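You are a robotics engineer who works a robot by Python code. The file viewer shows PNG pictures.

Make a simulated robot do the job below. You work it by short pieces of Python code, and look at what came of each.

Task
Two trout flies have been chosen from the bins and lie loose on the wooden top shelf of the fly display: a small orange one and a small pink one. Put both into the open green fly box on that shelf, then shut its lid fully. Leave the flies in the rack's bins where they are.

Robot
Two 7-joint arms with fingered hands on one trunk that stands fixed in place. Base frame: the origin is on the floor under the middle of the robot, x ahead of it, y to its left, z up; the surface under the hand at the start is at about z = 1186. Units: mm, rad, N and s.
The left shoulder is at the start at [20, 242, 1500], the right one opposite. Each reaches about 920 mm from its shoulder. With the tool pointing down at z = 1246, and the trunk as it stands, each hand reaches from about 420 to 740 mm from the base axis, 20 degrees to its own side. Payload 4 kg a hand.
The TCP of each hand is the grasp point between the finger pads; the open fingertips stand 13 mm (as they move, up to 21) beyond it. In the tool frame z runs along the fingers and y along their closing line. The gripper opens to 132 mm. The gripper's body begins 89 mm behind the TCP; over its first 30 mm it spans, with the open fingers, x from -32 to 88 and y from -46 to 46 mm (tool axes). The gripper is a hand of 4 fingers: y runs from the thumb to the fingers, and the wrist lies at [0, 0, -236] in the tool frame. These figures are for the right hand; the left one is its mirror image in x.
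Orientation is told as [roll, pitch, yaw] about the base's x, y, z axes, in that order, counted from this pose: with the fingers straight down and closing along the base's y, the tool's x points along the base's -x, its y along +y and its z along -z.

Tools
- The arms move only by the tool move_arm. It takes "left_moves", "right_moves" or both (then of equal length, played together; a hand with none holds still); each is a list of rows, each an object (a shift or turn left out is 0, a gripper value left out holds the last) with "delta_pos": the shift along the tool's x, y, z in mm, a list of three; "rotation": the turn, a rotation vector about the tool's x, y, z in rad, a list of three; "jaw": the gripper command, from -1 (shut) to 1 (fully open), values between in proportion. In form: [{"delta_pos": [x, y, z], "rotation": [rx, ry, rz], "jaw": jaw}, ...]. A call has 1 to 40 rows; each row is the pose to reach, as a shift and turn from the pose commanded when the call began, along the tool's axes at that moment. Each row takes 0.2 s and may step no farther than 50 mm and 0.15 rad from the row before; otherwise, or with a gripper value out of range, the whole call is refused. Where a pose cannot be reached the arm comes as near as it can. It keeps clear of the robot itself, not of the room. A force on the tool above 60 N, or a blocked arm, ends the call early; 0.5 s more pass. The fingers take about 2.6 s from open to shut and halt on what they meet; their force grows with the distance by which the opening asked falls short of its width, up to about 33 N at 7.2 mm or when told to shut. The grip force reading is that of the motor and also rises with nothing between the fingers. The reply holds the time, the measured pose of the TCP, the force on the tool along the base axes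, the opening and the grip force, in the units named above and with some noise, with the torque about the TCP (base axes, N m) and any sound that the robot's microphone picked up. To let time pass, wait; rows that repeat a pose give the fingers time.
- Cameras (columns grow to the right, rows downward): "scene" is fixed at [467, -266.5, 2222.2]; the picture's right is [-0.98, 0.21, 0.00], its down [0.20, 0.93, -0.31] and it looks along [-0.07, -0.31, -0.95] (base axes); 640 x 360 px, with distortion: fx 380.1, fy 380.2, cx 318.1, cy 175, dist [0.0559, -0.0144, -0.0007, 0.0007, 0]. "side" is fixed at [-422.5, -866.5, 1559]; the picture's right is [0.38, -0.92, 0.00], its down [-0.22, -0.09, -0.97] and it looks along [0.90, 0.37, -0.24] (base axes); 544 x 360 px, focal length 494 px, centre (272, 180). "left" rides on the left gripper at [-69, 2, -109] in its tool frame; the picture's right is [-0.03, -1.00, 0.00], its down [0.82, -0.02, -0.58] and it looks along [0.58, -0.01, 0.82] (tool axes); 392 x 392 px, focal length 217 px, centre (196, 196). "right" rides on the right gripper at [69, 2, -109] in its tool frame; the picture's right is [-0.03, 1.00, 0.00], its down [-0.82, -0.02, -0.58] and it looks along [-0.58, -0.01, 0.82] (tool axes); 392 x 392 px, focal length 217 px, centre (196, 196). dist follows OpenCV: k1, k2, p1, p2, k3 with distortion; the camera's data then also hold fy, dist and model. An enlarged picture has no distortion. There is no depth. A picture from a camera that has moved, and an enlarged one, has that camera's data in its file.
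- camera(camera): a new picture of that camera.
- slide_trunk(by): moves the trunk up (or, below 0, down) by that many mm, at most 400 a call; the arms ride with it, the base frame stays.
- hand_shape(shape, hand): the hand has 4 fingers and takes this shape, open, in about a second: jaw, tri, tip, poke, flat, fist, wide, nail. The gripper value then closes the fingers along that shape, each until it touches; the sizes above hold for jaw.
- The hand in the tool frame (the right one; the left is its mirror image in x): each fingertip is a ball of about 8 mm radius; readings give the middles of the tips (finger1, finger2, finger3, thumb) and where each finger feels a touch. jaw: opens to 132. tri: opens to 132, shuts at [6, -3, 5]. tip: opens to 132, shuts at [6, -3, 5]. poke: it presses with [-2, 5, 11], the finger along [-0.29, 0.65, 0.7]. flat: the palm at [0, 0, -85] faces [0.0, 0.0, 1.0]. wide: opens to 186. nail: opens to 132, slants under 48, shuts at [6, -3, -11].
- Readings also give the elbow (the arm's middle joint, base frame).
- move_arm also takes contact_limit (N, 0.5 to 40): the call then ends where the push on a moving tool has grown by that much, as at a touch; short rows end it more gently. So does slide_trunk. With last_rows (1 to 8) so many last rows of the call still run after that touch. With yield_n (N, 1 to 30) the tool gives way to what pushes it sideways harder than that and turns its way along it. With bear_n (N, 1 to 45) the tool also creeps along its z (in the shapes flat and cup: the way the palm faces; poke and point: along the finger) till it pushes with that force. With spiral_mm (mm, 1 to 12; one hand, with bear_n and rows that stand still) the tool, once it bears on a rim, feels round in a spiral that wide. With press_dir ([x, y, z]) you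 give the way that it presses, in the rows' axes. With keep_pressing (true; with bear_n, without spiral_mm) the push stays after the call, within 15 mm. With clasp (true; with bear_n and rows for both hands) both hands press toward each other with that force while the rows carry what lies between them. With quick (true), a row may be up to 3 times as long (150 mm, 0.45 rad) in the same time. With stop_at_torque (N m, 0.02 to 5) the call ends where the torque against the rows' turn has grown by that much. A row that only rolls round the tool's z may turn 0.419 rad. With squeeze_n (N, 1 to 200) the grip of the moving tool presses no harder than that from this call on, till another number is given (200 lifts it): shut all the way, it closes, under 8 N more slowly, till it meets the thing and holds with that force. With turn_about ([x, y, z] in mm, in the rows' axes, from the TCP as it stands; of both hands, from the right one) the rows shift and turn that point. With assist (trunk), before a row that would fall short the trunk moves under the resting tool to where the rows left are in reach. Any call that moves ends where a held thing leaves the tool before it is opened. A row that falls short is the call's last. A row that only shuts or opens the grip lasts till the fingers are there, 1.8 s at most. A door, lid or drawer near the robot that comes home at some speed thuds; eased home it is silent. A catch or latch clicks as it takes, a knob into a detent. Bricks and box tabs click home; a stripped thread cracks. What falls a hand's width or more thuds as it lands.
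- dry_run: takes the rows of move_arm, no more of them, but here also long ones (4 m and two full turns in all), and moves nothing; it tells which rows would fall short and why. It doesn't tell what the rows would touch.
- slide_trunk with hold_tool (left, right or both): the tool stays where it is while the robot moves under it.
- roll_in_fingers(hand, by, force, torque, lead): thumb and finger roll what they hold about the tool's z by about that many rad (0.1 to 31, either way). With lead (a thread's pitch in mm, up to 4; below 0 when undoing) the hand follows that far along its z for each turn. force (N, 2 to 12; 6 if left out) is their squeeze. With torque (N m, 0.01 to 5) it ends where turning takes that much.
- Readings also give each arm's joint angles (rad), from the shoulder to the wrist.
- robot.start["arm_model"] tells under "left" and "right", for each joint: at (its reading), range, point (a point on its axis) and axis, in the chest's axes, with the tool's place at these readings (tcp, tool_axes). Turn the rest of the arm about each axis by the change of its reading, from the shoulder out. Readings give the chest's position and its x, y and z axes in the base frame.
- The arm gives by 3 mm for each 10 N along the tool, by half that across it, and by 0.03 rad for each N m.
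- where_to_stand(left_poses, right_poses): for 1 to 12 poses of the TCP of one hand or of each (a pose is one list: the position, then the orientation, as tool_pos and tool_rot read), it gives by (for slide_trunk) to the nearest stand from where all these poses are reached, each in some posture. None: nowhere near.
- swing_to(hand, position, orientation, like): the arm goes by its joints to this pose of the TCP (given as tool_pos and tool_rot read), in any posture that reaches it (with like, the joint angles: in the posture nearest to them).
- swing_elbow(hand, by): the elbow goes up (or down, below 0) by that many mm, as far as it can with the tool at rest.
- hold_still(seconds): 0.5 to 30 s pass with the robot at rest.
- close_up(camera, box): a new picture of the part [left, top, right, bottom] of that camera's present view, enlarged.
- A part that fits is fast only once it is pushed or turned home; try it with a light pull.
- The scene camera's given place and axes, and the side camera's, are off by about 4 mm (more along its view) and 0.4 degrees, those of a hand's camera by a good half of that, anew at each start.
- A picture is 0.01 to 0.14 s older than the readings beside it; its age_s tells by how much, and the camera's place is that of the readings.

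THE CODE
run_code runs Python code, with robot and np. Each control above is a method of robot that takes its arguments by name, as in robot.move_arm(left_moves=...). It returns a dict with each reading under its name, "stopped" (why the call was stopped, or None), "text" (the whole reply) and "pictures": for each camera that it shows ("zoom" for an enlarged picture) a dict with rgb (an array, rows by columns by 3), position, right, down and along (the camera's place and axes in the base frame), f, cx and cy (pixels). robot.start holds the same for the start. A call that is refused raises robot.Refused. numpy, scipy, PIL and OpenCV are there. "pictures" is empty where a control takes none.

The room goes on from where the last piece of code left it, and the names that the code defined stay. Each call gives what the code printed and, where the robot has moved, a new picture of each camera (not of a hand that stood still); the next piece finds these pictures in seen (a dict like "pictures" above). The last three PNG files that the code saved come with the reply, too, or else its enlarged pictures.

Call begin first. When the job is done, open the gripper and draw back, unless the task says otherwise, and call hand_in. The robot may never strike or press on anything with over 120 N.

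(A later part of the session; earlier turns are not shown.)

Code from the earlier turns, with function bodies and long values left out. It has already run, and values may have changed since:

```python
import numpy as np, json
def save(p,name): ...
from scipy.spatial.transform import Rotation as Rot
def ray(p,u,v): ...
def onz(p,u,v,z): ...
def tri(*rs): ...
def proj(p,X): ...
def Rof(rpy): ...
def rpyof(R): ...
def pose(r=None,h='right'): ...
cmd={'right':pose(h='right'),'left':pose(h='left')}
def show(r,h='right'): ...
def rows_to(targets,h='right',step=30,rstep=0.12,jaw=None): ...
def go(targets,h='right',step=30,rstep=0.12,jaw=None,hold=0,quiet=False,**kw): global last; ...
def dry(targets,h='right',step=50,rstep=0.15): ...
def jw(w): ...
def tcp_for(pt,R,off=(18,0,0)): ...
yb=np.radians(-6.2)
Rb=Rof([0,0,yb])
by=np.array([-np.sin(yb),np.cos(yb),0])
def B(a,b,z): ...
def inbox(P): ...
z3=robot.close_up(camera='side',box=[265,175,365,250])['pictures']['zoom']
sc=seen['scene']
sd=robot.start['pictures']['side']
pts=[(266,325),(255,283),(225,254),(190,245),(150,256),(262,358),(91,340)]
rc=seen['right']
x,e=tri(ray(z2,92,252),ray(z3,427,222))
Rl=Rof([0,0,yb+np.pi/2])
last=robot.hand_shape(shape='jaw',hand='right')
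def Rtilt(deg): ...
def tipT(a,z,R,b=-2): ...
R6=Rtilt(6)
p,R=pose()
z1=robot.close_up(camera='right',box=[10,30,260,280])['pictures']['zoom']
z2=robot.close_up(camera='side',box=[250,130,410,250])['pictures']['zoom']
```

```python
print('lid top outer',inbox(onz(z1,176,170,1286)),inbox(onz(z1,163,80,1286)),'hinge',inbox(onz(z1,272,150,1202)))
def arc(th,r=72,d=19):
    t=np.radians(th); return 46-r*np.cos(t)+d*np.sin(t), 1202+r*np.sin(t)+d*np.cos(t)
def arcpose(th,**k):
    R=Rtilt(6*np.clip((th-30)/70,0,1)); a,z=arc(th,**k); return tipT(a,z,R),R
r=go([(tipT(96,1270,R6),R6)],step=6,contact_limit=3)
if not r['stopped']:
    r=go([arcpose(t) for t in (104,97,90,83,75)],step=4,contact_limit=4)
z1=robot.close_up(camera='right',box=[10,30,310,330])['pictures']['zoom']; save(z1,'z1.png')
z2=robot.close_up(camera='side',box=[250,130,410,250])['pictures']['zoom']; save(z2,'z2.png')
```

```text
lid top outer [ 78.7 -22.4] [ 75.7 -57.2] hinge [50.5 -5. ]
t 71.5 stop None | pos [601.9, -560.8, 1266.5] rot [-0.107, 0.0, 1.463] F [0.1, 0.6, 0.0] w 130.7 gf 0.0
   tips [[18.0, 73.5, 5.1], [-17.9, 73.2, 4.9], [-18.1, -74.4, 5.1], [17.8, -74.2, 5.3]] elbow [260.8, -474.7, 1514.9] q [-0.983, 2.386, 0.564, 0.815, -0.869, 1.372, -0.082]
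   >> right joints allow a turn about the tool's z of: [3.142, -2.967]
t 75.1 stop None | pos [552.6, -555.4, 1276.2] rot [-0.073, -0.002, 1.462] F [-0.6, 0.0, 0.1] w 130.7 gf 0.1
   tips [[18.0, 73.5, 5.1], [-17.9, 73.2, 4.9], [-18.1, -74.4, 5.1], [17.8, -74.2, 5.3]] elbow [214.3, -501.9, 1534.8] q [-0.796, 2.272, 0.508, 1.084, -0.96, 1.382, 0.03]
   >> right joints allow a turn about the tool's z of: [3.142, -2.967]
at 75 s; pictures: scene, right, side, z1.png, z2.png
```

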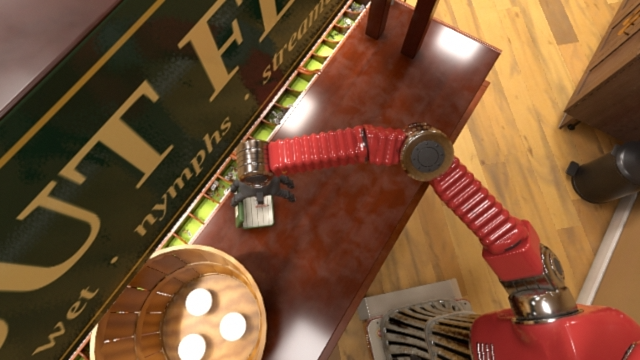

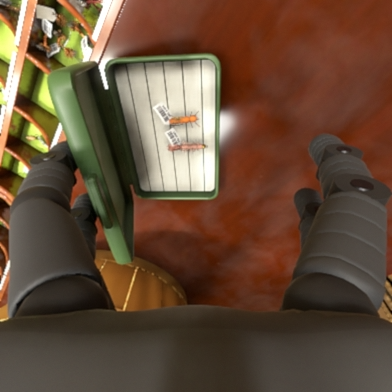

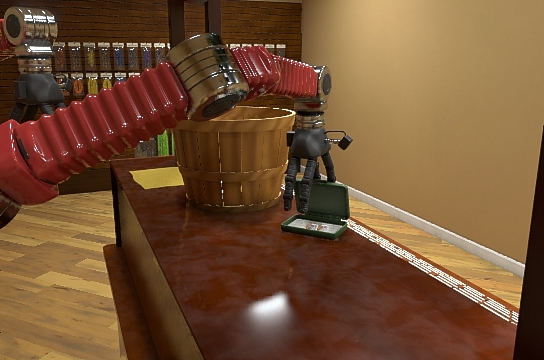

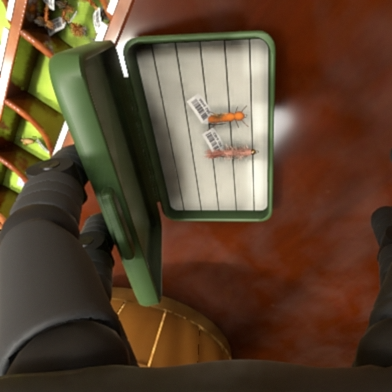

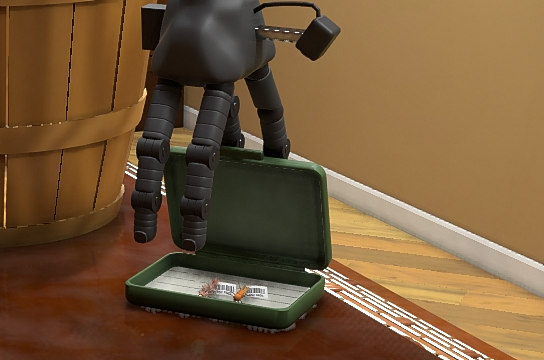

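```python
def arc(th,r=72,d=19):
    t=np.radians(th); return 47.5-r*np.cos(t)+d*np.sin(t), 1202+r*np.sin(t)+d*np.cos(t)
r=go([arcpose(t) for t in (68,61,54,47,40)],step=4,contact_limit=4)
z1=robot.close_up(camera='side',box=[250,150,410,270])['pictures']['zoom']; save(z1,'z1.png')
if not r['stopped']:
    r=go([arcpose(t) for t in (33,27,21,15)],step=4,contact_limit=4)
z2=robot.close_up(camera='side',box=[250,150,410,270])['pictures']['zoom']; save(z2,'z2.png')
```

```text
t 78.3 stop None | pos [512.6, -551.0, 1265.3] rot [-0.015, 0.002, 1.459] F [-0.5, -0.3, -0.2] w 130.7 gf 0.2
   tips [[18.0, 73.5, 5.1], [-17.9, 73.2, 4.9], [-18.1, -74.4, 5.1], [17.8, -74.2, 5.3]] elbow [182.4, -521.1, 1536.3] q [-0.686, 2.203, 0.438, 1.255, -1.009, 1.398, 0.099]
   >> right joints allow a turn about the tool's z of: [3.142, -3.142]
t 80.6 stop None | pos [491.1, -549.4, 1243.2] rot [0.004, 0.001, 1.46] F [-0.3, -0.1, 0.6] w 130.7 gf 0.0
   tips [[18.0, 73.5, 5.1], [-17.9, 73.2, 4.9], [-18.1, -74.4, 5.1], [17.8, -74.2, 5.3]] elbow [169.1, -532.8, 1531.2] q [-0.644, 2.152, 0.394, 1.358, -1.045, 1.368, 0.141]
   >> right joints allow a turn about the tool's z of: [3.142, -3.142]
at 81 s; pictures: scene, right, side, z1.png, z2.png
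```

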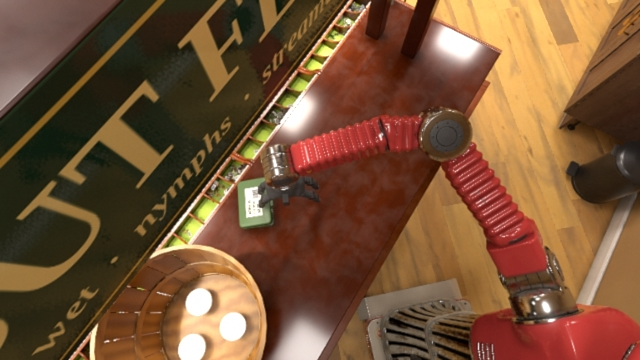

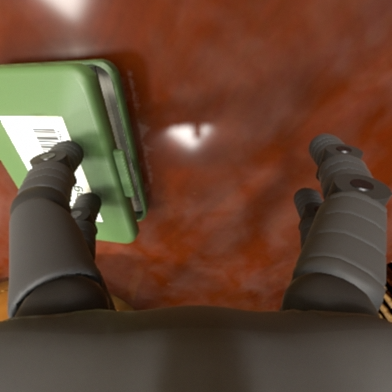

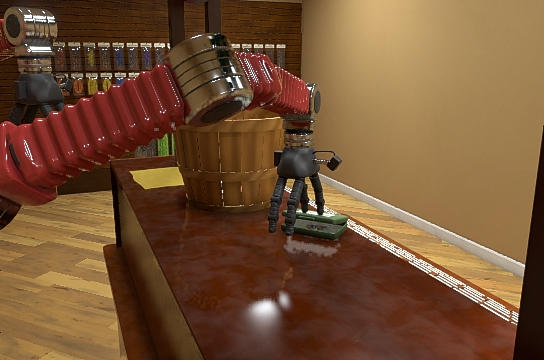

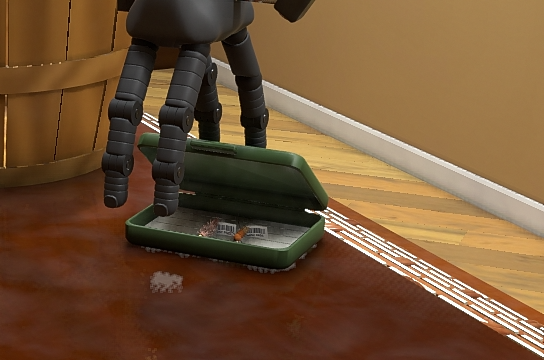

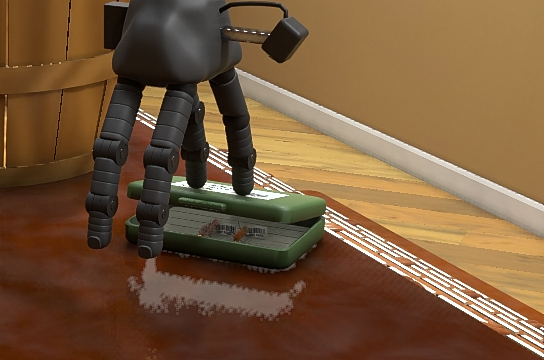

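```python
r=go([(tipT(-24,1231,Rl),Rl),(tipT(-28,1226,Rl),Rl)],step=2.5,contact_limit=5)
if not r['stopped']:
    r=go([(tipT(-28,1213,Rl),Rl)],step=1,contact_limit=8)
print(r['text'])
z1=robot.close_up(camera='side',box=[265,190,365,256])['pictures']['zoom']; save(z1,'z1.png')
z2=robot.close_up(camera='right',box=[0,60,220,280])['pictures']['zoom']; save(z2,'z2.png')
```

```text
t 82.5 stop None | pos [479.1, -547.1, 1230.6] rot [0.004, -0.001, 1.46] F [-0.7, -0.6, 0.0] w 130.7 gf 0.1
   tips [[18.0, 73.5, 5.1], [-17.9, 73.2, 4.9], [-18.1, -74.4, 5.1], [17.8, -74.2, 5.3]] elbow [156.9, -537.4, 1527.8] q [-0.611, 2.119, 0.365, 1.422, -1.075, 1.346, 0.171]
   >> right joints allow a turn about the tool's z of: [3.142, -3.142]
   >> heard: click
t 85.0 stop stopped in row 10 (right hand): the force on the tool changed by as much as was asked; the commanded pose now lies on the row's line, as far along as the tool got | pos [480.3, -547.4, 1226.7] rot [-0.015, -0.001, 1.464] F [-0.1, -0.2, 3.2] w 131.6 gf 0.2
   tips [[18.0, 73.5, 5.1], [-17.9, 73.2, 4.9], [-17.2, -74.1, 6.7], [19.0, -73.9, 5.1]] elbow [152.3, -536.9, 1525.8] q [-0.606, 2.107, 0.358, 1.436, -1.089, 1.321, 0.175]
   >> right_touch: [-, -, [-18.2, -74.1, 12.0], [18.7, -73.5, 11.5]]
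   >> right joints allow a turn about the tool's z of: [3.142, -3.142]
   >> stopped in row 10 (right hand): the force on the tool changed by as much as was asked; the commanded pose now lies on the row's line, as far along as the tool got
t: 85.0
left_tool_pos: [322.7, -54.0, 1382.7]
left_tool_rot: [0.0, 0.002, 0.001]
left_contact_force: [-0.4, 0.3, -0.4]
left_ft_torque: [0.02, -0.01, 0.02]
left_grip_width: 132.3
left_grip_force: 0.0
left_shape: jaw
left_fingertips: [[-17.9, 73.9, 4.8], [17.9, 73.7, 4.9], [18.4, -74.7, 4.3], [-18.1, -74.2, 5.0]]
left_joint angles: [1.995, 0.14, -1.311, 1.754, -1.094, 1.784, 0.15]
left_elbow: [342.3, 261.6, 1539.6]
right_tool_pos: [480.3, -547.4, 1226.7]
right_tool_rot: [-0.015, -0.001, 1.464]
right_contact_force: [-0.1, -0.2, 3.2]
right_ft_torque: [0.0, -0.25, 0.04]
right_grip_width: 131.6
right_grip_force: 0.2
right_shape: jaw
right_fingertips: [[18.0, 73.5, 5.1], [-17.9, 73.2, 4.9], [-17.2, -74.1, 6.7], [19.0, -73.9, 5.1]]
right_touch: [-, -, [-18.2, -74.1, 12.0], [18.7, -73.5, 11.5]]
right_joint angles: [-0.606, 2.107, 0.358, 1.436, -1.089, 1.321, 0.175]
right_elbow: [152.3, -536.9, 1525.8]
right joints allow a turn about the tool's z of: [3.142, -3.142]
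trunk travel left (down, up): [-612.0, 143.0]
chest position: [2.1, 0.4, 1385.1]
chest axes: [[1.0, 0.0, -0.0059], [0.0, 1.0, -0.0003], [0.0059, 0.0003, 1.0]]
stopped in row 10 (right hand): the force on the tool changed by as much as was asked; the commanded pose now lies on the row's line, as far along as the tool got
at 85 s; pictures: scene, right, side, z1.png, z2.png
```

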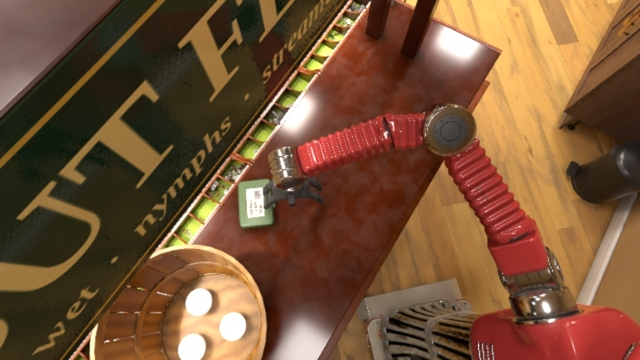

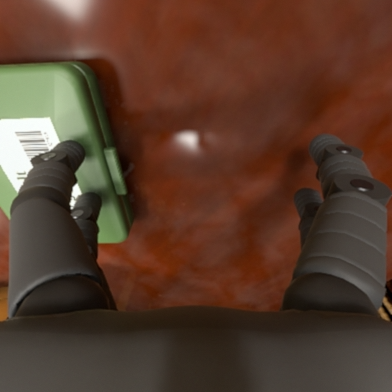

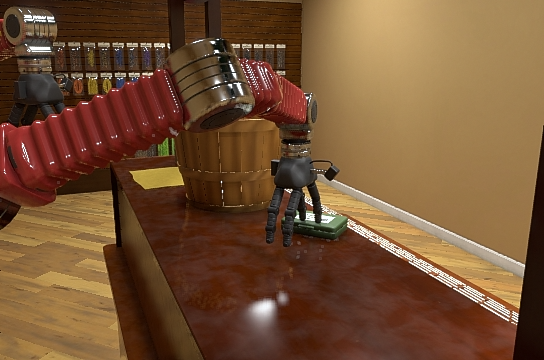

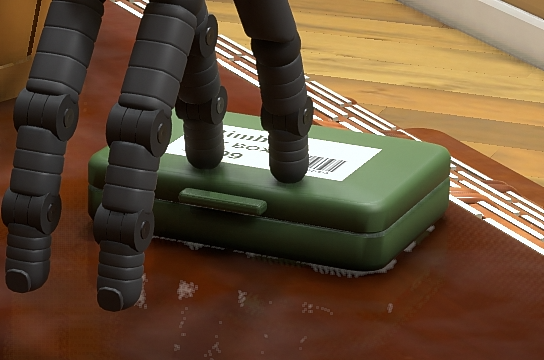

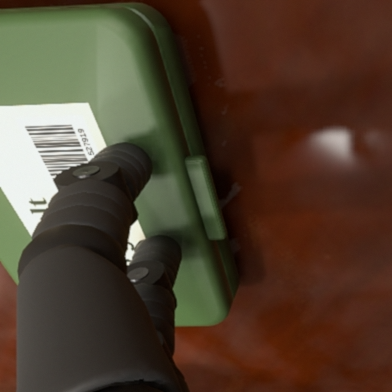

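```python
p=cmd['right'][0]
r=go([(p+[0,0,25],Rl)],step=6)
r=go([(p+[-10,0,110],Rl),([380,-480,1420],Rof([0,0,0.6]))],step=25,hold=1)
last=robot.hold_still(seconds=2); show(last)
z1=robot.close_up(camera='side',box=[275,200,355,253])['pictures']['zoom']; save(z1,'z1.png')
z2=robot.close_up(camera='scene',box=[170,140,350,250])['pictures']['zoom']; save(z2,'z2.png')
z3=robot.close_up(camera='right',box=[60,110,260,310])['pictures']['zoom']; save(z3,'z3.png')
```

```text
t 86.4 stop None | pos [478.5, -547.8, 1250.9] rot [0.01, -0.004, 1.46] F [0.5, 0.4, -0.7] w 131.4 gf 0.1
   tips [[18.0, 73.5, 5.1], [-17.9, 73.2, 4.9], [-17.2, -74.1, 6.7], [19.0, -73.9, 5.1]] elbow [158.5, -537.2, 1533.7] q [-0.592, 2.138, 0.37, 1.391, -1.049, 1.391, 0.15]
   >> right joints allow a turn about the tool's z of: [3.142, -3.142]
t 89.5 stop None | pos [381.4, -481.6, 1419.3] rot [0.006, 0.016, 0.598] F [0.1, -0.6, -0.7] w 131.4 gf 0.0
   tips [[18.0, 73.5, 5.1], [-17.9, 73.2, 4.9], [-17.2, -74.1, 6.7], [19.0, -73.9, 5.1]] elbow [62.5, -513.1, 1615.0] q [-0.037, 2.257, 0.197, 1.632, -0.876, 1.66, 1.143]
   >> right joints allow a turn about the tool's z of: [2.094, -4.363]
t 91.5 stop None | pos [381.1, -481.4, 1419.5] rot [0.007, 0.016, 0.601] F [-0.4, 0.8, 0.2] w 131.4 gf 0.1
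   tips [[18.0, 73.5, 5.1], [-17.9, 73.2, 4.9], [-17.2, -74.1, 6.7], [19.0, -73.9, 5.1]] elbow [62.5, -513.1, 1615.0] q [-0.037, 2.257, 0.197, 1.63, -0.876, 1.66, 1.141]
at 91 s; pictures: scene, right, side, z1.png, z2.png, z3.png
```

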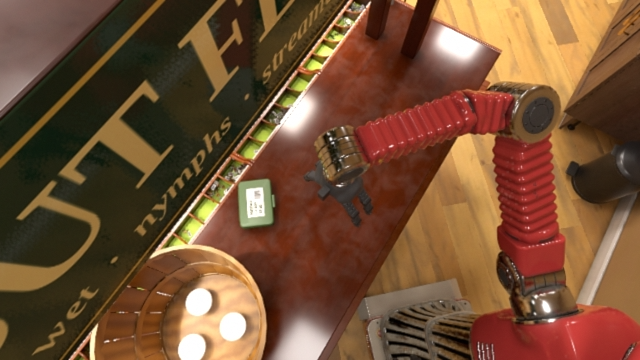

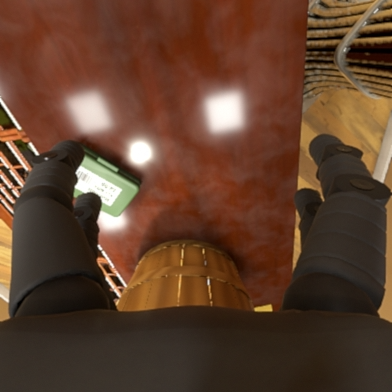

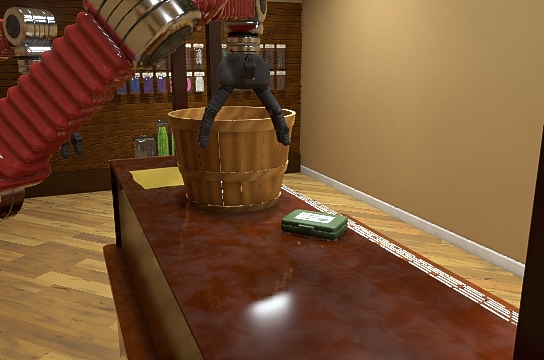

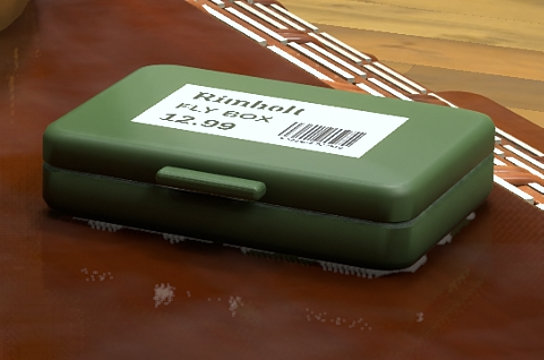

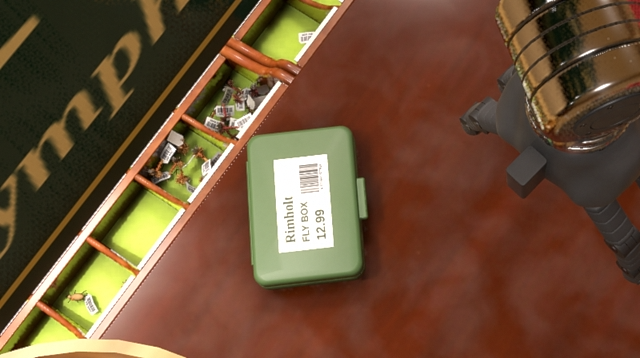

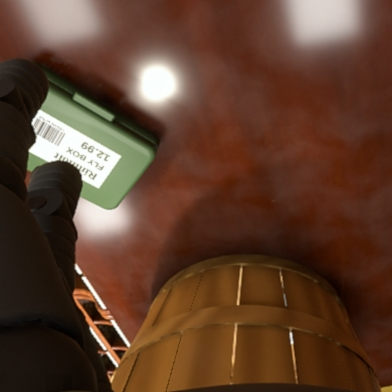

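Request:
hand_in()

```text
Handed in.
```

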